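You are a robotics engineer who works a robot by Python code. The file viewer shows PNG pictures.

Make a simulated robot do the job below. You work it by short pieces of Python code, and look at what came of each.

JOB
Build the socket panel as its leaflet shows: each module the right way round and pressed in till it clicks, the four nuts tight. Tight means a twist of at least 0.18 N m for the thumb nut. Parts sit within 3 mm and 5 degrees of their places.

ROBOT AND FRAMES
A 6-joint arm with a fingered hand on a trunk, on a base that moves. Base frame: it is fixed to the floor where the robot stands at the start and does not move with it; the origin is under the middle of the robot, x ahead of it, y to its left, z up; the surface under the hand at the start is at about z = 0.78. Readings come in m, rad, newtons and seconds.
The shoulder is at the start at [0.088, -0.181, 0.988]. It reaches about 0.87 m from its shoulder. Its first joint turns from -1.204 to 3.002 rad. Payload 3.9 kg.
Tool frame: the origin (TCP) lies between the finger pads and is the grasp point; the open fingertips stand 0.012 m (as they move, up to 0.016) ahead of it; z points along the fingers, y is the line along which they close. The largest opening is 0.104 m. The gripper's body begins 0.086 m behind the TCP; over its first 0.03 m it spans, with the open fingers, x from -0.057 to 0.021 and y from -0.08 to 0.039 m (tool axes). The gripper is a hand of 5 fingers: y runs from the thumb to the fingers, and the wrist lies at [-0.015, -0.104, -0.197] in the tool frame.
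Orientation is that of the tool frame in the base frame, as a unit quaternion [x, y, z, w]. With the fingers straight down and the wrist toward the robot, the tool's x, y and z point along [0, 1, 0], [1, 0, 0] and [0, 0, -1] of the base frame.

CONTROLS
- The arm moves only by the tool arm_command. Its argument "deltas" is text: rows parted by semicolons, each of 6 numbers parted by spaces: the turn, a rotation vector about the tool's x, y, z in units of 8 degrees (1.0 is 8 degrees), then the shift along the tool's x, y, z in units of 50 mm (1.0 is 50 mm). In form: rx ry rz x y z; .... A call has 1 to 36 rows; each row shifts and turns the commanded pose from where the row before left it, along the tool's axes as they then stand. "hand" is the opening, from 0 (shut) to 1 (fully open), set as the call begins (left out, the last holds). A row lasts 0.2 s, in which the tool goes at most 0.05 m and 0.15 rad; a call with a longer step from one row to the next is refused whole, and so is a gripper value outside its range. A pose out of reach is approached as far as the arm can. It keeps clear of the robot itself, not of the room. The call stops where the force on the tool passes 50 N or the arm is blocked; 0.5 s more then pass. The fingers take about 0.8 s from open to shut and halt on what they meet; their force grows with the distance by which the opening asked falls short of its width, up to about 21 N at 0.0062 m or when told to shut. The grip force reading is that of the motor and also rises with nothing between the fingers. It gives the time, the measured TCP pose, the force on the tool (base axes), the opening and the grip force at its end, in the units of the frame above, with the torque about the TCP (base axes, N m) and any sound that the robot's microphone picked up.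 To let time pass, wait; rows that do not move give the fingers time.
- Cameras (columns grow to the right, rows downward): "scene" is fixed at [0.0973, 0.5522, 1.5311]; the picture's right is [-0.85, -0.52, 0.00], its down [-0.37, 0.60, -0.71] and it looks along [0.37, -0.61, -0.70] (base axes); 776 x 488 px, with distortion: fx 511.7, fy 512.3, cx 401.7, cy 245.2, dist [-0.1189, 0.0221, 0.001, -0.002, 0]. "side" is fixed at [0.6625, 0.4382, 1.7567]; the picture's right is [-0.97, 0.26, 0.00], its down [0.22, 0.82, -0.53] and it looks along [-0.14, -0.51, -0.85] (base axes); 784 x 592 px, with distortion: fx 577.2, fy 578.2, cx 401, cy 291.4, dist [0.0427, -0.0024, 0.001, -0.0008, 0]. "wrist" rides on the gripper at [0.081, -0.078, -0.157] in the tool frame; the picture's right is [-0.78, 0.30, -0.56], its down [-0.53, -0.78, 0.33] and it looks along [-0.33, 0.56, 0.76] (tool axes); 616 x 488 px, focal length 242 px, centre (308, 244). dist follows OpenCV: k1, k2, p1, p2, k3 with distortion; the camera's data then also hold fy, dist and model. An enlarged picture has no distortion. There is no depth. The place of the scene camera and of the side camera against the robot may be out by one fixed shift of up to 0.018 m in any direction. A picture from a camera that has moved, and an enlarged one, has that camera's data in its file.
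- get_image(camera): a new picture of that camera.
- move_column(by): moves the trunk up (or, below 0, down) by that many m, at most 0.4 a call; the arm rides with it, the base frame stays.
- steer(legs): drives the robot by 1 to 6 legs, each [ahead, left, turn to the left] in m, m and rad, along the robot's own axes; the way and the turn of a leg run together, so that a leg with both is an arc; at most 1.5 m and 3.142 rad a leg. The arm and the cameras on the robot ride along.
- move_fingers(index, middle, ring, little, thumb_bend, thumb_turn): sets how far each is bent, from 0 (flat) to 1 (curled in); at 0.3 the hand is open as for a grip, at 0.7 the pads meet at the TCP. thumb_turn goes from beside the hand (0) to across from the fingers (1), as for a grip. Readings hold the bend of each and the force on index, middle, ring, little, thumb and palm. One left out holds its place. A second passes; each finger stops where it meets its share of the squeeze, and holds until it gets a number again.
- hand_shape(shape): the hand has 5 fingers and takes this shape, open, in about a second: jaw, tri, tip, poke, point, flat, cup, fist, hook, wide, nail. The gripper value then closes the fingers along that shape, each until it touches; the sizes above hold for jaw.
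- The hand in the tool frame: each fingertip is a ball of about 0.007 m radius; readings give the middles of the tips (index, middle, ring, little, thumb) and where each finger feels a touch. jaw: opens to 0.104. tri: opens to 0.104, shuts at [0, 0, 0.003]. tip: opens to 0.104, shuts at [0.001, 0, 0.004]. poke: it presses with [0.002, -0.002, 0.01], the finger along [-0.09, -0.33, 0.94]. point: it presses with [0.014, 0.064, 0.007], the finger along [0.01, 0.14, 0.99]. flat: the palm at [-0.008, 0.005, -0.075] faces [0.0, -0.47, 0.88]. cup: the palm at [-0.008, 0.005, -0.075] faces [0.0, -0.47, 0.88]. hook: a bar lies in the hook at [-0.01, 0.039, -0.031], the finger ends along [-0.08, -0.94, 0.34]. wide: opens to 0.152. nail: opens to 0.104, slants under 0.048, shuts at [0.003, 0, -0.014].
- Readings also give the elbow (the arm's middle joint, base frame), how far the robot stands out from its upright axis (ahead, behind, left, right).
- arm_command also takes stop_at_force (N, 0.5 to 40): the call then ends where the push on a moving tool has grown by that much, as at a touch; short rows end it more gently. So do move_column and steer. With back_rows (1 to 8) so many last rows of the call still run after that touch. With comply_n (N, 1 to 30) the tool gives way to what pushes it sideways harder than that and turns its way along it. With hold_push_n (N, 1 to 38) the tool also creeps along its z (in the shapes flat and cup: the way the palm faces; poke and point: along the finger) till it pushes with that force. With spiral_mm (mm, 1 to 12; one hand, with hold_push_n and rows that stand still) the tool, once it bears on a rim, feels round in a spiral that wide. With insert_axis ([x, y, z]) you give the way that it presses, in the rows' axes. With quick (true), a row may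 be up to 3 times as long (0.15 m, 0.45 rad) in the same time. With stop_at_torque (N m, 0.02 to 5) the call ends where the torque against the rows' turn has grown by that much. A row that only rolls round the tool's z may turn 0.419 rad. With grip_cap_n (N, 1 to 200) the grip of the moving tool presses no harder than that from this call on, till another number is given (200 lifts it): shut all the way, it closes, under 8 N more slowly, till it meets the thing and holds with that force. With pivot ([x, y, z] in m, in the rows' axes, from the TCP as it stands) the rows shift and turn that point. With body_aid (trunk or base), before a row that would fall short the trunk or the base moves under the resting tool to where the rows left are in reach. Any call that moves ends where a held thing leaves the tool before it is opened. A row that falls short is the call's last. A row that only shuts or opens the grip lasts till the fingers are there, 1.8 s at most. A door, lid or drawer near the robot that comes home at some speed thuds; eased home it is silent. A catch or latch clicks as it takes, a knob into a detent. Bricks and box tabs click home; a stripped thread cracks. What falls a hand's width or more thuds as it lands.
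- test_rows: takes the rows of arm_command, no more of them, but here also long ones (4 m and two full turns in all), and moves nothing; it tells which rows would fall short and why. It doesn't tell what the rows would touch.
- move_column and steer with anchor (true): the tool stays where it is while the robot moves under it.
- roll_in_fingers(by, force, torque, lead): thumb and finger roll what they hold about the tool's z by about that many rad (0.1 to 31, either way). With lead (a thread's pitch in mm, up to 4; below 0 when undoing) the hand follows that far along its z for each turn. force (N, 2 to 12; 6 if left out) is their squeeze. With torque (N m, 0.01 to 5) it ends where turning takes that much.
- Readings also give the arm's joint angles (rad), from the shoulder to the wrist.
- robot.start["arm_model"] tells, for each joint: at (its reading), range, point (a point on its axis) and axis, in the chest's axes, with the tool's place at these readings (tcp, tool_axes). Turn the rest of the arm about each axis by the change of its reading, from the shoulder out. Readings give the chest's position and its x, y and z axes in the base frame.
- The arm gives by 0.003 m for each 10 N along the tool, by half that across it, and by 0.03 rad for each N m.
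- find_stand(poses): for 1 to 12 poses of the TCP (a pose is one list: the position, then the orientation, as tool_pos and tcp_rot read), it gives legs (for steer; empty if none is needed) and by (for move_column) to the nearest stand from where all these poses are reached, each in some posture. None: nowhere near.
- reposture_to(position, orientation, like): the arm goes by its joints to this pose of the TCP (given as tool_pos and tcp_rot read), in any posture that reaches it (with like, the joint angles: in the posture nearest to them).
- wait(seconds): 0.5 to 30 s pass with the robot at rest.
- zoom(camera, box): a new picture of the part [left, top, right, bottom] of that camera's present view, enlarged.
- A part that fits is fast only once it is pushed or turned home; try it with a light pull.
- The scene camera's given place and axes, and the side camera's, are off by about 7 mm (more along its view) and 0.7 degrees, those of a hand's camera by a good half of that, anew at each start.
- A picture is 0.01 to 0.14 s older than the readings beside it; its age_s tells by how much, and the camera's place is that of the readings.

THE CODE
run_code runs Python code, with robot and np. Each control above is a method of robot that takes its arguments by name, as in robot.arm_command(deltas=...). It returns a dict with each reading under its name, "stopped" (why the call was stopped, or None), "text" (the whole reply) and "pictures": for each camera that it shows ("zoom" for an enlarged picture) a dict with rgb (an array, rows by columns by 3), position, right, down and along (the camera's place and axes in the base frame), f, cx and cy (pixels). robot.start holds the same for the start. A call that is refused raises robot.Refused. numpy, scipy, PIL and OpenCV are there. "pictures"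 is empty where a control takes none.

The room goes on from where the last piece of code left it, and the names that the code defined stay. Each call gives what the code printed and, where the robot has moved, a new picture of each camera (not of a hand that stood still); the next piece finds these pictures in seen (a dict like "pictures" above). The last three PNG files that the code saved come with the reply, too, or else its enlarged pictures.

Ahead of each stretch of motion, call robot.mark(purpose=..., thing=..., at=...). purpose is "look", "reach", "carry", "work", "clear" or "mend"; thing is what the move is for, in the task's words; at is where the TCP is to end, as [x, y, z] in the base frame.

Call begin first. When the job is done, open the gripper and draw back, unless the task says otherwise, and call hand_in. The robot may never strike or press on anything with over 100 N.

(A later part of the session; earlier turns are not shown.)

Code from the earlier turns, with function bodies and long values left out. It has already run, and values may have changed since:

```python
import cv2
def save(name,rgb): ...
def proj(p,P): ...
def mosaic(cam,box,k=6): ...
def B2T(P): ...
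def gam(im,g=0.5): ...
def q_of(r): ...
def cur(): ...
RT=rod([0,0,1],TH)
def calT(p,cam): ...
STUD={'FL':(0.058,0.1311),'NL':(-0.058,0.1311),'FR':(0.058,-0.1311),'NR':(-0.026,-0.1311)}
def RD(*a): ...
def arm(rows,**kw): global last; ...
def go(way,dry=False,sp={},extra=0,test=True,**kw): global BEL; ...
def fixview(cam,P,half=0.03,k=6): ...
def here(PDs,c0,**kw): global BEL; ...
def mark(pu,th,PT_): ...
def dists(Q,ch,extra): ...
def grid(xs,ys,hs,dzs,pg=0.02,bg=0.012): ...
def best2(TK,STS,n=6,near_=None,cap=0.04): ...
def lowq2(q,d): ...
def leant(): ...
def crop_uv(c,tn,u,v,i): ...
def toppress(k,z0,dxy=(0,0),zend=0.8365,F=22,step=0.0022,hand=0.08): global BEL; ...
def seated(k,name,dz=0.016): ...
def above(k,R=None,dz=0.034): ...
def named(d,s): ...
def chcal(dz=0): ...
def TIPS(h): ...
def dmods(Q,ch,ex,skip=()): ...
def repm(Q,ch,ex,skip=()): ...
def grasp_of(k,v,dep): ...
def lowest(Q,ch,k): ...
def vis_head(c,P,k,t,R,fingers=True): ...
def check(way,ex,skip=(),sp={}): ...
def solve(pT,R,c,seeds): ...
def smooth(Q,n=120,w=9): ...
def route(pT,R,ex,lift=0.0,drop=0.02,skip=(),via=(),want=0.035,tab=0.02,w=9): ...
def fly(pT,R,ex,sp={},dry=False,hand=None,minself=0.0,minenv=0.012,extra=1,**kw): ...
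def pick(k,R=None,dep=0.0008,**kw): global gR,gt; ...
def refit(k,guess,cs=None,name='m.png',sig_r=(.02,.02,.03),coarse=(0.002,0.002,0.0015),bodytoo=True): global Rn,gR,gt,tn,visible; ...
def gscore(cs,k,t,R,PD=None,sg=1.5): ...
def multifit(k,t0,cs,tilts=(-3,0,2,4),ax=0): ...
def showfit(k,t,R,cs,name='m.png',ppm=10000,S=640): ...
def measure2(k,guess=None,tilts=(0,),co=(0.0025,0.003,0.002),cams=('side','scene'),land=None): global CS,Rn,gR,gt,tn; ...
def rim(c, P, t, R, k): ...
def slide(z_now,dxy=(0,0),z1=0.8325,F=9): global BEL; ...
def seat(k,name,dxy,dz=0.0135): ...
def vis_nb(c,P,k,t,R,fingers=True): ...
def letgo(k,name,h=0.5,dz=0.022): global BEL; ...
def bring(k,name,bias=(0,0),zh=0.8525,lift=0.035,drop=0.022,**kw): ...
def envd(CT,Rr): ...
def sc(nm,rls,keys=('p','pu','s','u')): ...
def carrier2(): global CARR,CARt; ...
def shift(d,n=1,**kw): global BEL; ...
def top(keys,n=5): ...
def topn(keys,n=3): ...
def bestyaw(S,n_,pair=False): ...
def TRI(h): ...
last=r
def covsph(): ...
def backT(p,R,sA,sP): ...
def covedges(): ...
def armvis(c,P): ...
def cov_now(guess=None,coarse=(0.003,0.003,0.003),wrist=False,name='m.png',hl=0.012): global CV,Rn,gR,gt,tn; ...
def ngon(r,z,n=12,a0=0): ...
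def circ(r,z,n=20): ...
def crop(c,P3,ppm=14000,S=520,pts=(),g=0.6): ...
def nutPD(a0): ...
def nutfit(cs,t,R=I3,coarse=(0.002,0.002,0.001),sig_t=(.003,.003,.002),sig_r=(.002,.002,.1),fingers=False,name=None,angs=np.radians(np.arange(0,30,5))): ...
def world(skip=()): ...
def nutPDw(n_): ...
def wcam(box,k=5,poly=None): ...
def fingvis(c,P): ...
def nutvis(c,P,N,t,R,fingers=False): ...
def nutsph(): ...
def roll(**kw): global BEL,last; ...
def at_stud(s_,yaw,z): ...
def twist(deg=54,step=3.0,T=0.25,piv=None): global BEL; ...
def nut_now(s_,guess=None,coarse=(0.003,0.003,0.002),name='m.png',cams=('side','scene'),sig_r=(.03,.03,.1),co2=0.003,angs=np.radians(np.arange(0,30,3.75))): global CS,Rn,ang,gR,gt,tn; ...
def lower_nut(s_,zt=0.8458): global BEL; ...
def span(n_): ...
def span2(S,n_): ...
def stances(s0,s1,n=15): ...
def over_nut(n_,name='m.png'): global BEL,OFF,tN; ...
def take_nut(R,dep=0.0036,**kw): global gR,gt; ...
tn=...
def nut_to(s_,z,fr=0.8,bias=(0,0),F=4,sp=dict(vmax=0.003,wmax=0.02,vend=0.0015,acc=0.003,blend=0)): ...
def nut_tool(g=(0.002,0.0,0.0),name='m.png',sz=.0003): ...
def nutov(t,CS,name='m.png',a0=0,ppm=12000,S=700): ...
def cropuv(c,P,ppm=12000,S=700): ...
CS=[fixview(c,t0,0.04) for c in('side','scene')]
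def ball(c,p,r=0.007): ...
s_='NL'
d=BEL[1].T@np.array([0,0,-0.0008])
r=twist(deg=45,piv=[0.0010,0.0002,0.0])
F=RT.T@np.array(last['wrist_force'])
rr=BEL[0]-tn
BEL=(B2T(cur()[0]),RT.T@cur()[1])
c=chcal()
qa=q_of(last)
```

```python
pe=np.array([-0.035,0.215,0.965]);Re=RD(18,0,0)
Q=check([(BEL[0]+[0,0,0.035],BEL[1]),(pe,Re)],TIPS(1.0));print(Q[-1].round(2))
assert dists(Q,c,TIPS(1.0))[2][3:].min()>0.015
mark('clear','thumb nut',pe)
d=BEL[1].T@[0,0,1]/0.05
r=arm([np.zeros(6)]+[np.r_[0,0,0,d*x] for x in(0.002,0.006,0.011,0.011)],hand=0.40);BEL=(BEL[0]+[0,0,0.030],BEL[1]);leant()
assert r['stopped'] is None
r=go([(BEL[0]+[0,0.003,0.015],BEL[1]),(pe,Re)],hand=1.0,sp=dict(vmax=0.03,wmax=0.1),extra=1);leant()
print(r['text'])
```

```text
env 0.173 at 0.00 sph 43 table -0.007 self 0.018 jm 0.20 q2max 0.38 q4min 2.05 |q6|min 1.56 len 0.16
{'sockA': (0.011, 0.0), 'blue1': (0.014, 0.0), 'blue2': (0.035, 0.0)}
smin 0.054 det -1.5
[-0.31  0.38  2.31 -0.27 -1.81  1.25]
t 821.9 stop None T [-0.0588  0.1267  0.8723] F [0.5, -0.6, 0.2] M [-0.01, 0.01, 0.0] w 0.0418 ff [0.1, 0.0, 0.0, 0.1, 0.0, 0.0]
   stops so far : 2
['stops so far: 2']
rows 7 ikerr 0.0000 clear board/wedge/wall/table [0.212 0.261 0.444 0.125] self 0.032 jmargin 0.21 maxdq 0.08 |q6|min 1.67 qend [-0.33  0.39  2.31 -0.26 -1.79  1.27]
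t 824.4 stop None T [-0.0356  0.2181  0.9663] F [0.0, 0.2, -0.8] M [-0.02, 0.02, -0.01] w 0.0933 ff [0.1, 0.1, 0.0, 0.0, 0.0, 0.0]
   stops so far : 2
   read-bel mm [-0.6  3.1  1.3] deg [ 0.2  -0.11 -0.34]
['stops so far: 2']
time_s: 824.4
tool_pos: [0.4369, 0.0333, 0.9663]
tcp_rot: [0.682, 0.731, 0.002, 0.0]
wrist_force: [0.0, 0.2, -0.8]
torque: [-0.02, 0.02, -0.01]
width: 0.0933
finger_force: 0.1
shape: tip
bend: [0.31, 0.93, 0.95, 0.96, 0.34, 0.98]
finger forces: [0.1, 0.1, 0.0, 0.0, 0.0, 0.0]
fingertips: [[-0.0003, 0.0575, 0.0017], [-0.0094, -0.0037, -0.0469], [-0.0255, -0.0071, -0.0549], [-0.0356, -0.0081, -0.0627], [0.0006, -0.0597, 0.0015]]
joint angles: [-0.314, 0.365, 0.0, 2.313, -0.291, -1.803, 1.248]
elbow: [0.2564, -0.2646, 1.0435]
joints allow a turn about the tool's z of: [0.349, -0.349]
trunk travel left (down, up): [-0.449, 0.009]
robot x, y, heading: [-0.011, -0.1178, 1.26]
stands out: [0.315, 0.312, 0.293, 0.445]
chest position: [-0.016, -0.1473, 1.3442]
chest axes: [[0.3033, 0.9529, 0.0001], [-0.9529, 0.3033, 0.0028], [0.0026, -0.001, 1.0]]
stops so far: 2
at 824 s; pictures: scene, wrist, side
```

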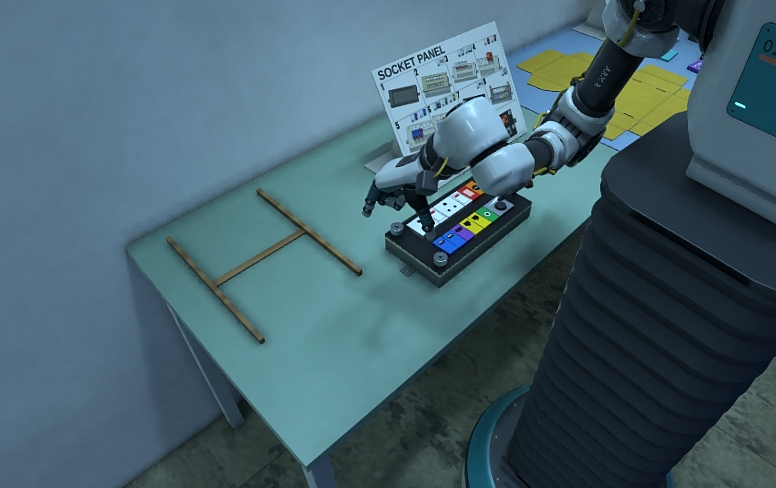

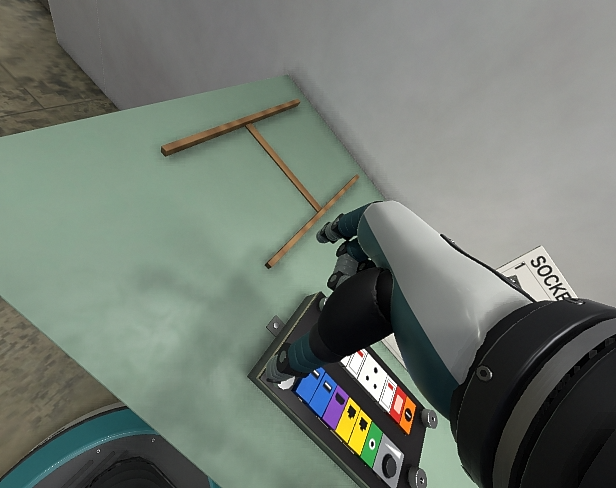

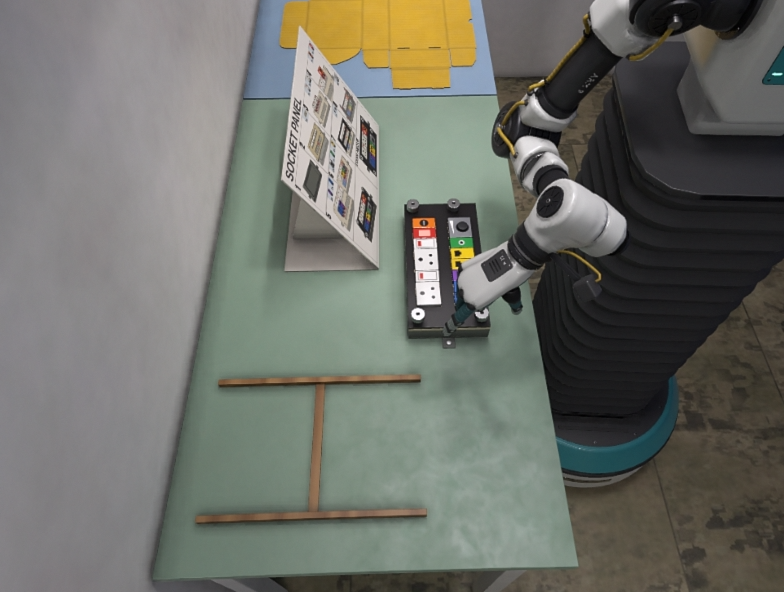

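```python
for k in STUD:
    t0=np.array([*STUD[k],0.8417])
    cs=[fixview(c,t0,0.03) for c in (('side','scene') if k in('FL','NL') else ('side',))]
    try:
        print(k,end=' ');t1,R1,a1=nutfit(cs,t0,coarse=(0.001,0.001,0.002 if len(cs)>1 else 0),sig_t=(.0003,.0003,.003),sig_r=(.02,.02,.1))
    except Exception as e: print('fit failed',e)
a=mosaic('side',[385,185,505,355],5)['rgb'];b=mosaic('scene',[375,160,545,295],5)['rgb']
lf=mosaic('side',[340,110,395,255],6)['rgb']
def padh(x,H): return np.pad(x,((0,H-x.shape[0]),(0,0),(0,0)))
H=max(a.shape[0],b.shape[0]);save('a.png',np.hstack([padh(gam(a),H),padh(gam(b),H)]))
save('b.png',np.vstack([np.hstack([robot.start['pictures']['side']['rgb'],seen['side']['rgb']]),np.pad(np.hstack([robot.start['pictures']['scene']['rgb'],seen['scene']['rgb']]),((0,0),(0,16),(0,0)))]))
save('c.png',gam(mosaic('wrist',[260,330,460,488],4)['rgb']))
```

```text
FL nut [ 58.01 131.16 841.72] axis tilt deg [-0.16 -0.03] corner at 27.1 deg score [0.118 0.118 0.118]
NL nut [-57.71 130.91 841.5 ] axis tilt deg [ 0.79 -0.  ] corner at 12.2 deg score [0.114 0.113 0.113]
FR nut [  57.92 -131.06  841.73] axis tilt deg [ 0.04 -0.03] corner at 26.7 deg score [0.06 0.06 0.06]
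NR nut [ -26.19 -131.    841.77] axis tilt deg [-0.44  0.52] corner at 9.5 deg score [0.059 0.059 0.059]
at 832 s; pictures: a.png, b.png, c.png
```

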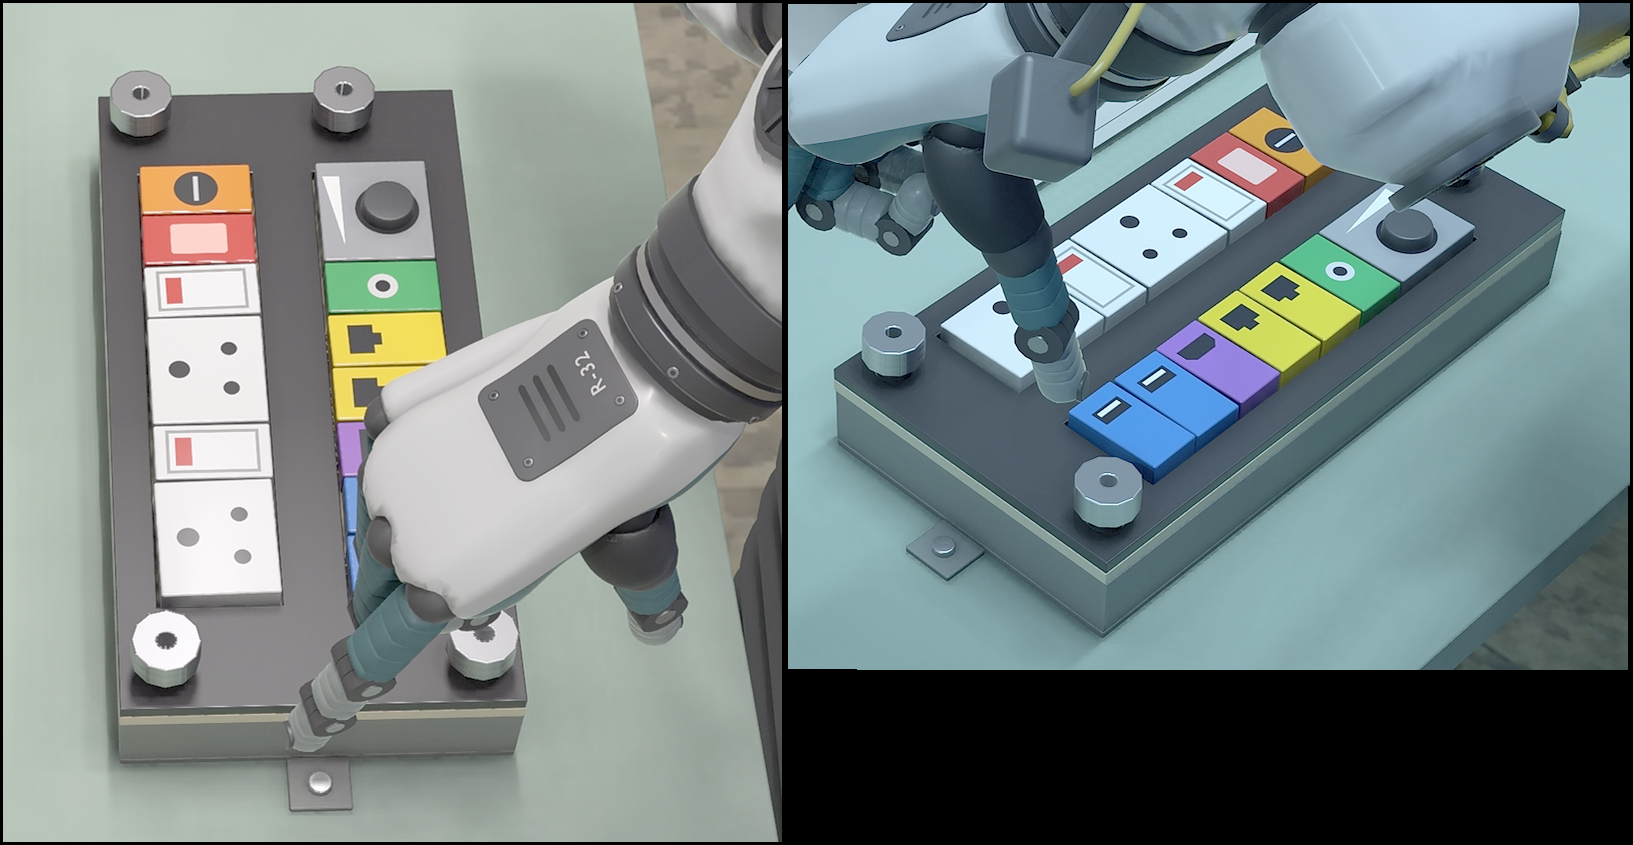

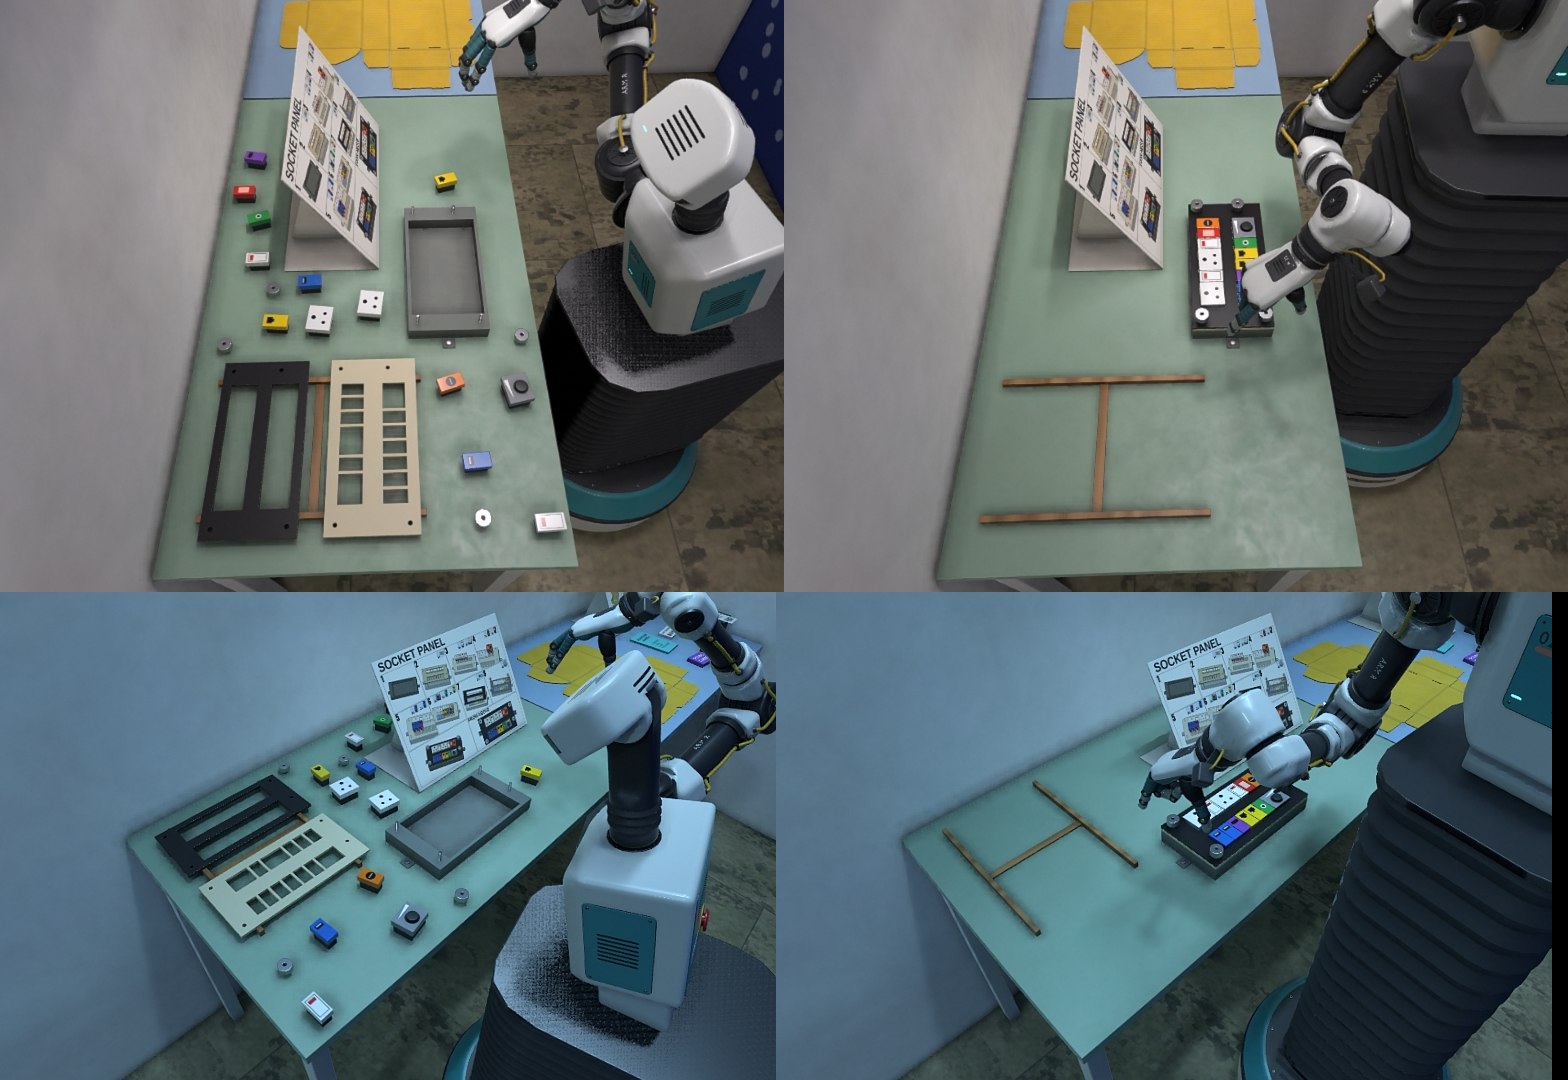

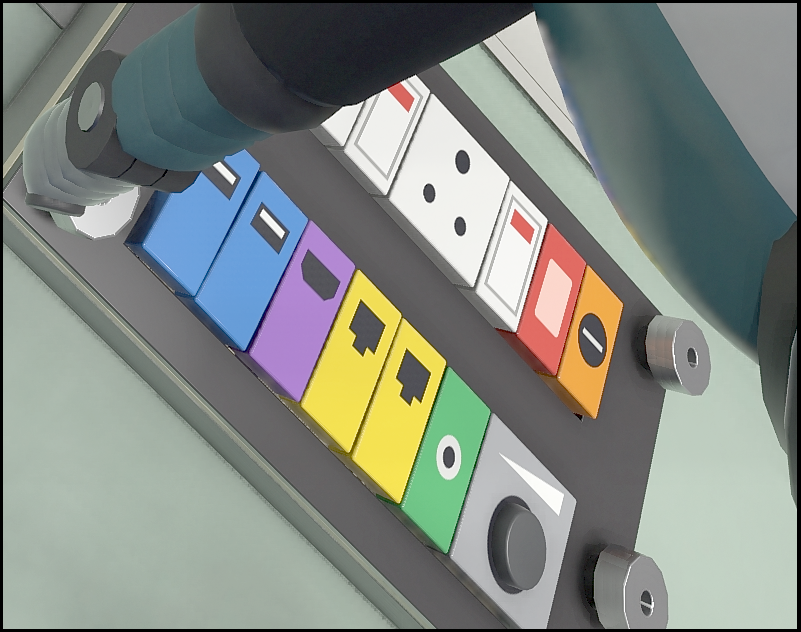

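```python
t0=np.array([*STUD['NL'],0.8416])
CSd=CS
now=[fixview(c,t0,0.03) for c in('side','scene')]
A=np.radians(np.arange(0,30,2.5))
for nm,cs in(('during',CSd[:2]),('during scene',CSd[1:2]),('now',now),('now scene',now[1:])):
    print(nm,end=' ');nutfit(cs,t0,coarse=(0.001,0.001,0.0),sig_t=(.0005,.0005,.0005),sig_r=(.005,.005,.03),angs=A)
def rect(c,t,half=0.016,S=480):
    g=np.linspace(half,-half,S);X,Y=np.meshgrid(g,g,indexing='ij');P=np.stack([t[0]+X,t[1]+Y,np.full_like(X,t[2])],-1).reshape(-1,3)
    uv=proj(c,P).reshape(S,S,2).astype(np.float32);return cv2.remap(gam(c['rgb']),uv[...,0],uv[...,1],cv2.INTER_CUBIC)
save('a.png',np.vstack([np.hstack([rect(c,t0) for c in CSd[:2]]),np.hstack([rect(c,t0) for c in now])]))
```

```text
during nut [-58.08 131.39 841.76] axis tilt deg [-0.02  0.06] corner at 18.1 deg score [0.107 0.107 0.106]
during scene nut [-57.91 131.27 841.63] axis tilt deg [0.02 0.12] corner at 21.7 deg score [0.054 0.054 0.054]
now nut [-57.93 131.14 841.73] axis tilt deg [0.06 0.04] corner at 22.7 deg score [0.114 0.113 0.113]
now scene nut [-57.96 131.07 841.73] axis tilt deg [0.02 0.03] corner at 29.3 deg score [0.06 0.06 0.06]
at 834 s; pictures: a.png
```

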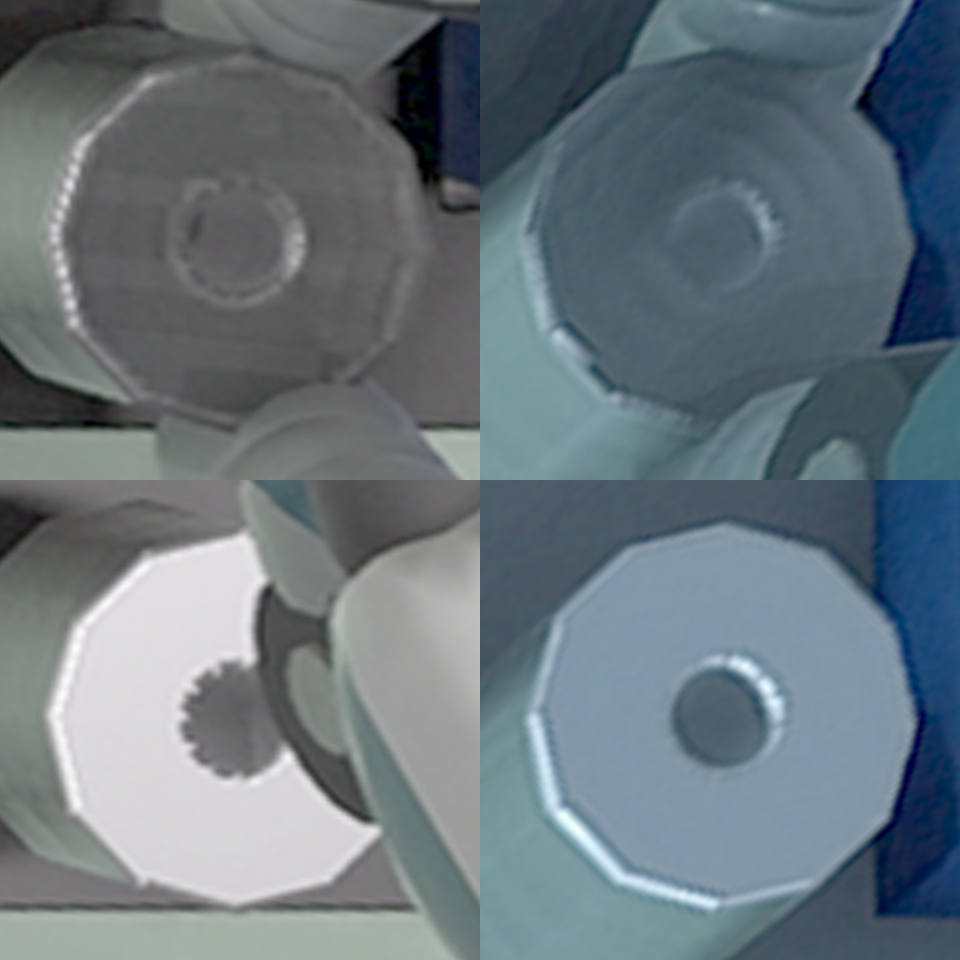

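```python
cl=calT(mosaic('side',[335,95,392,260],6),'side')
W,H=1300,420
v=np.linspace(0.36,0.0,H)[:,None]*np.ones((1,W));y=np.ones((H,1))*np.linspace(-0.006,-0.428,W)[None]
P=np.stack([0.13+0.153*v,y,0.78+0.264*v],-1).reshape(-1,3);uv=proj(cl,P).reshape(H,W,2).astype(np.float32)
L=cv2.remap(gam(cl['rgb']),uv[...,0],uv[...,1],cv2.INTER_CUBIC)
cp=calT(mosaic('side',[385,185,505,355],6),'side');cs_=calT(mosaic('scene',[375,160,545,295],6),'scene')
def top(c,z=0.832,W=650,H=340):
    X=np.linspace(0.085,-0.085,H)[:,None]*np.ones((1,W));Y=np.ones((H,1))*np.linspace(0.1625,-0.1625,W)[None]
    uv=proj(c,np.stack([X,Y,np.full_like(X,z)],-1).reshape(-1,3)).reshape(H,W,2).astype(np.float32);return cv2.remap(gam(c['rgb']),uv[...,0],uv[...,1],cv2.INTER_CUBIC)
save('a.png',np.vstack([L,np.hstack([top(cp),top(cs_)])]))
```

```text
at 838 s; pictures: a.png
```

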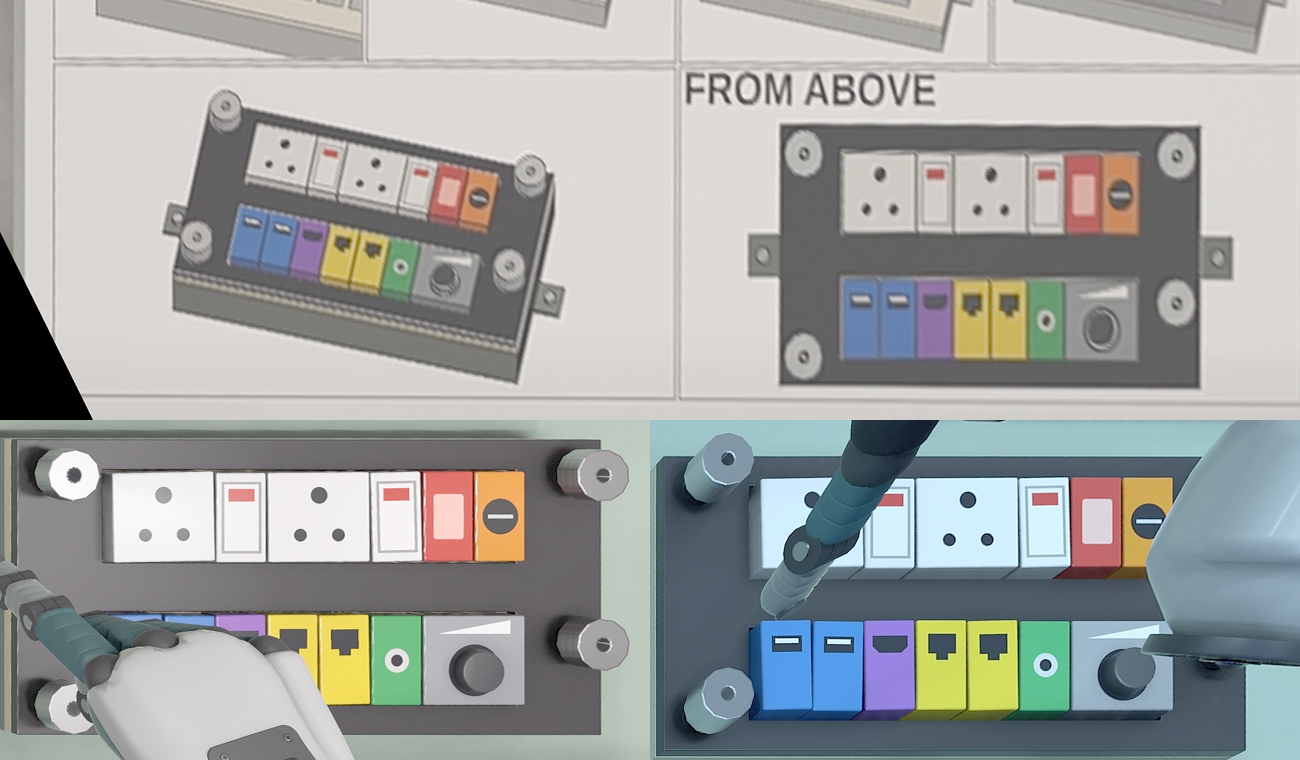

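Request:
hand_in()

```text
Handed in.
```

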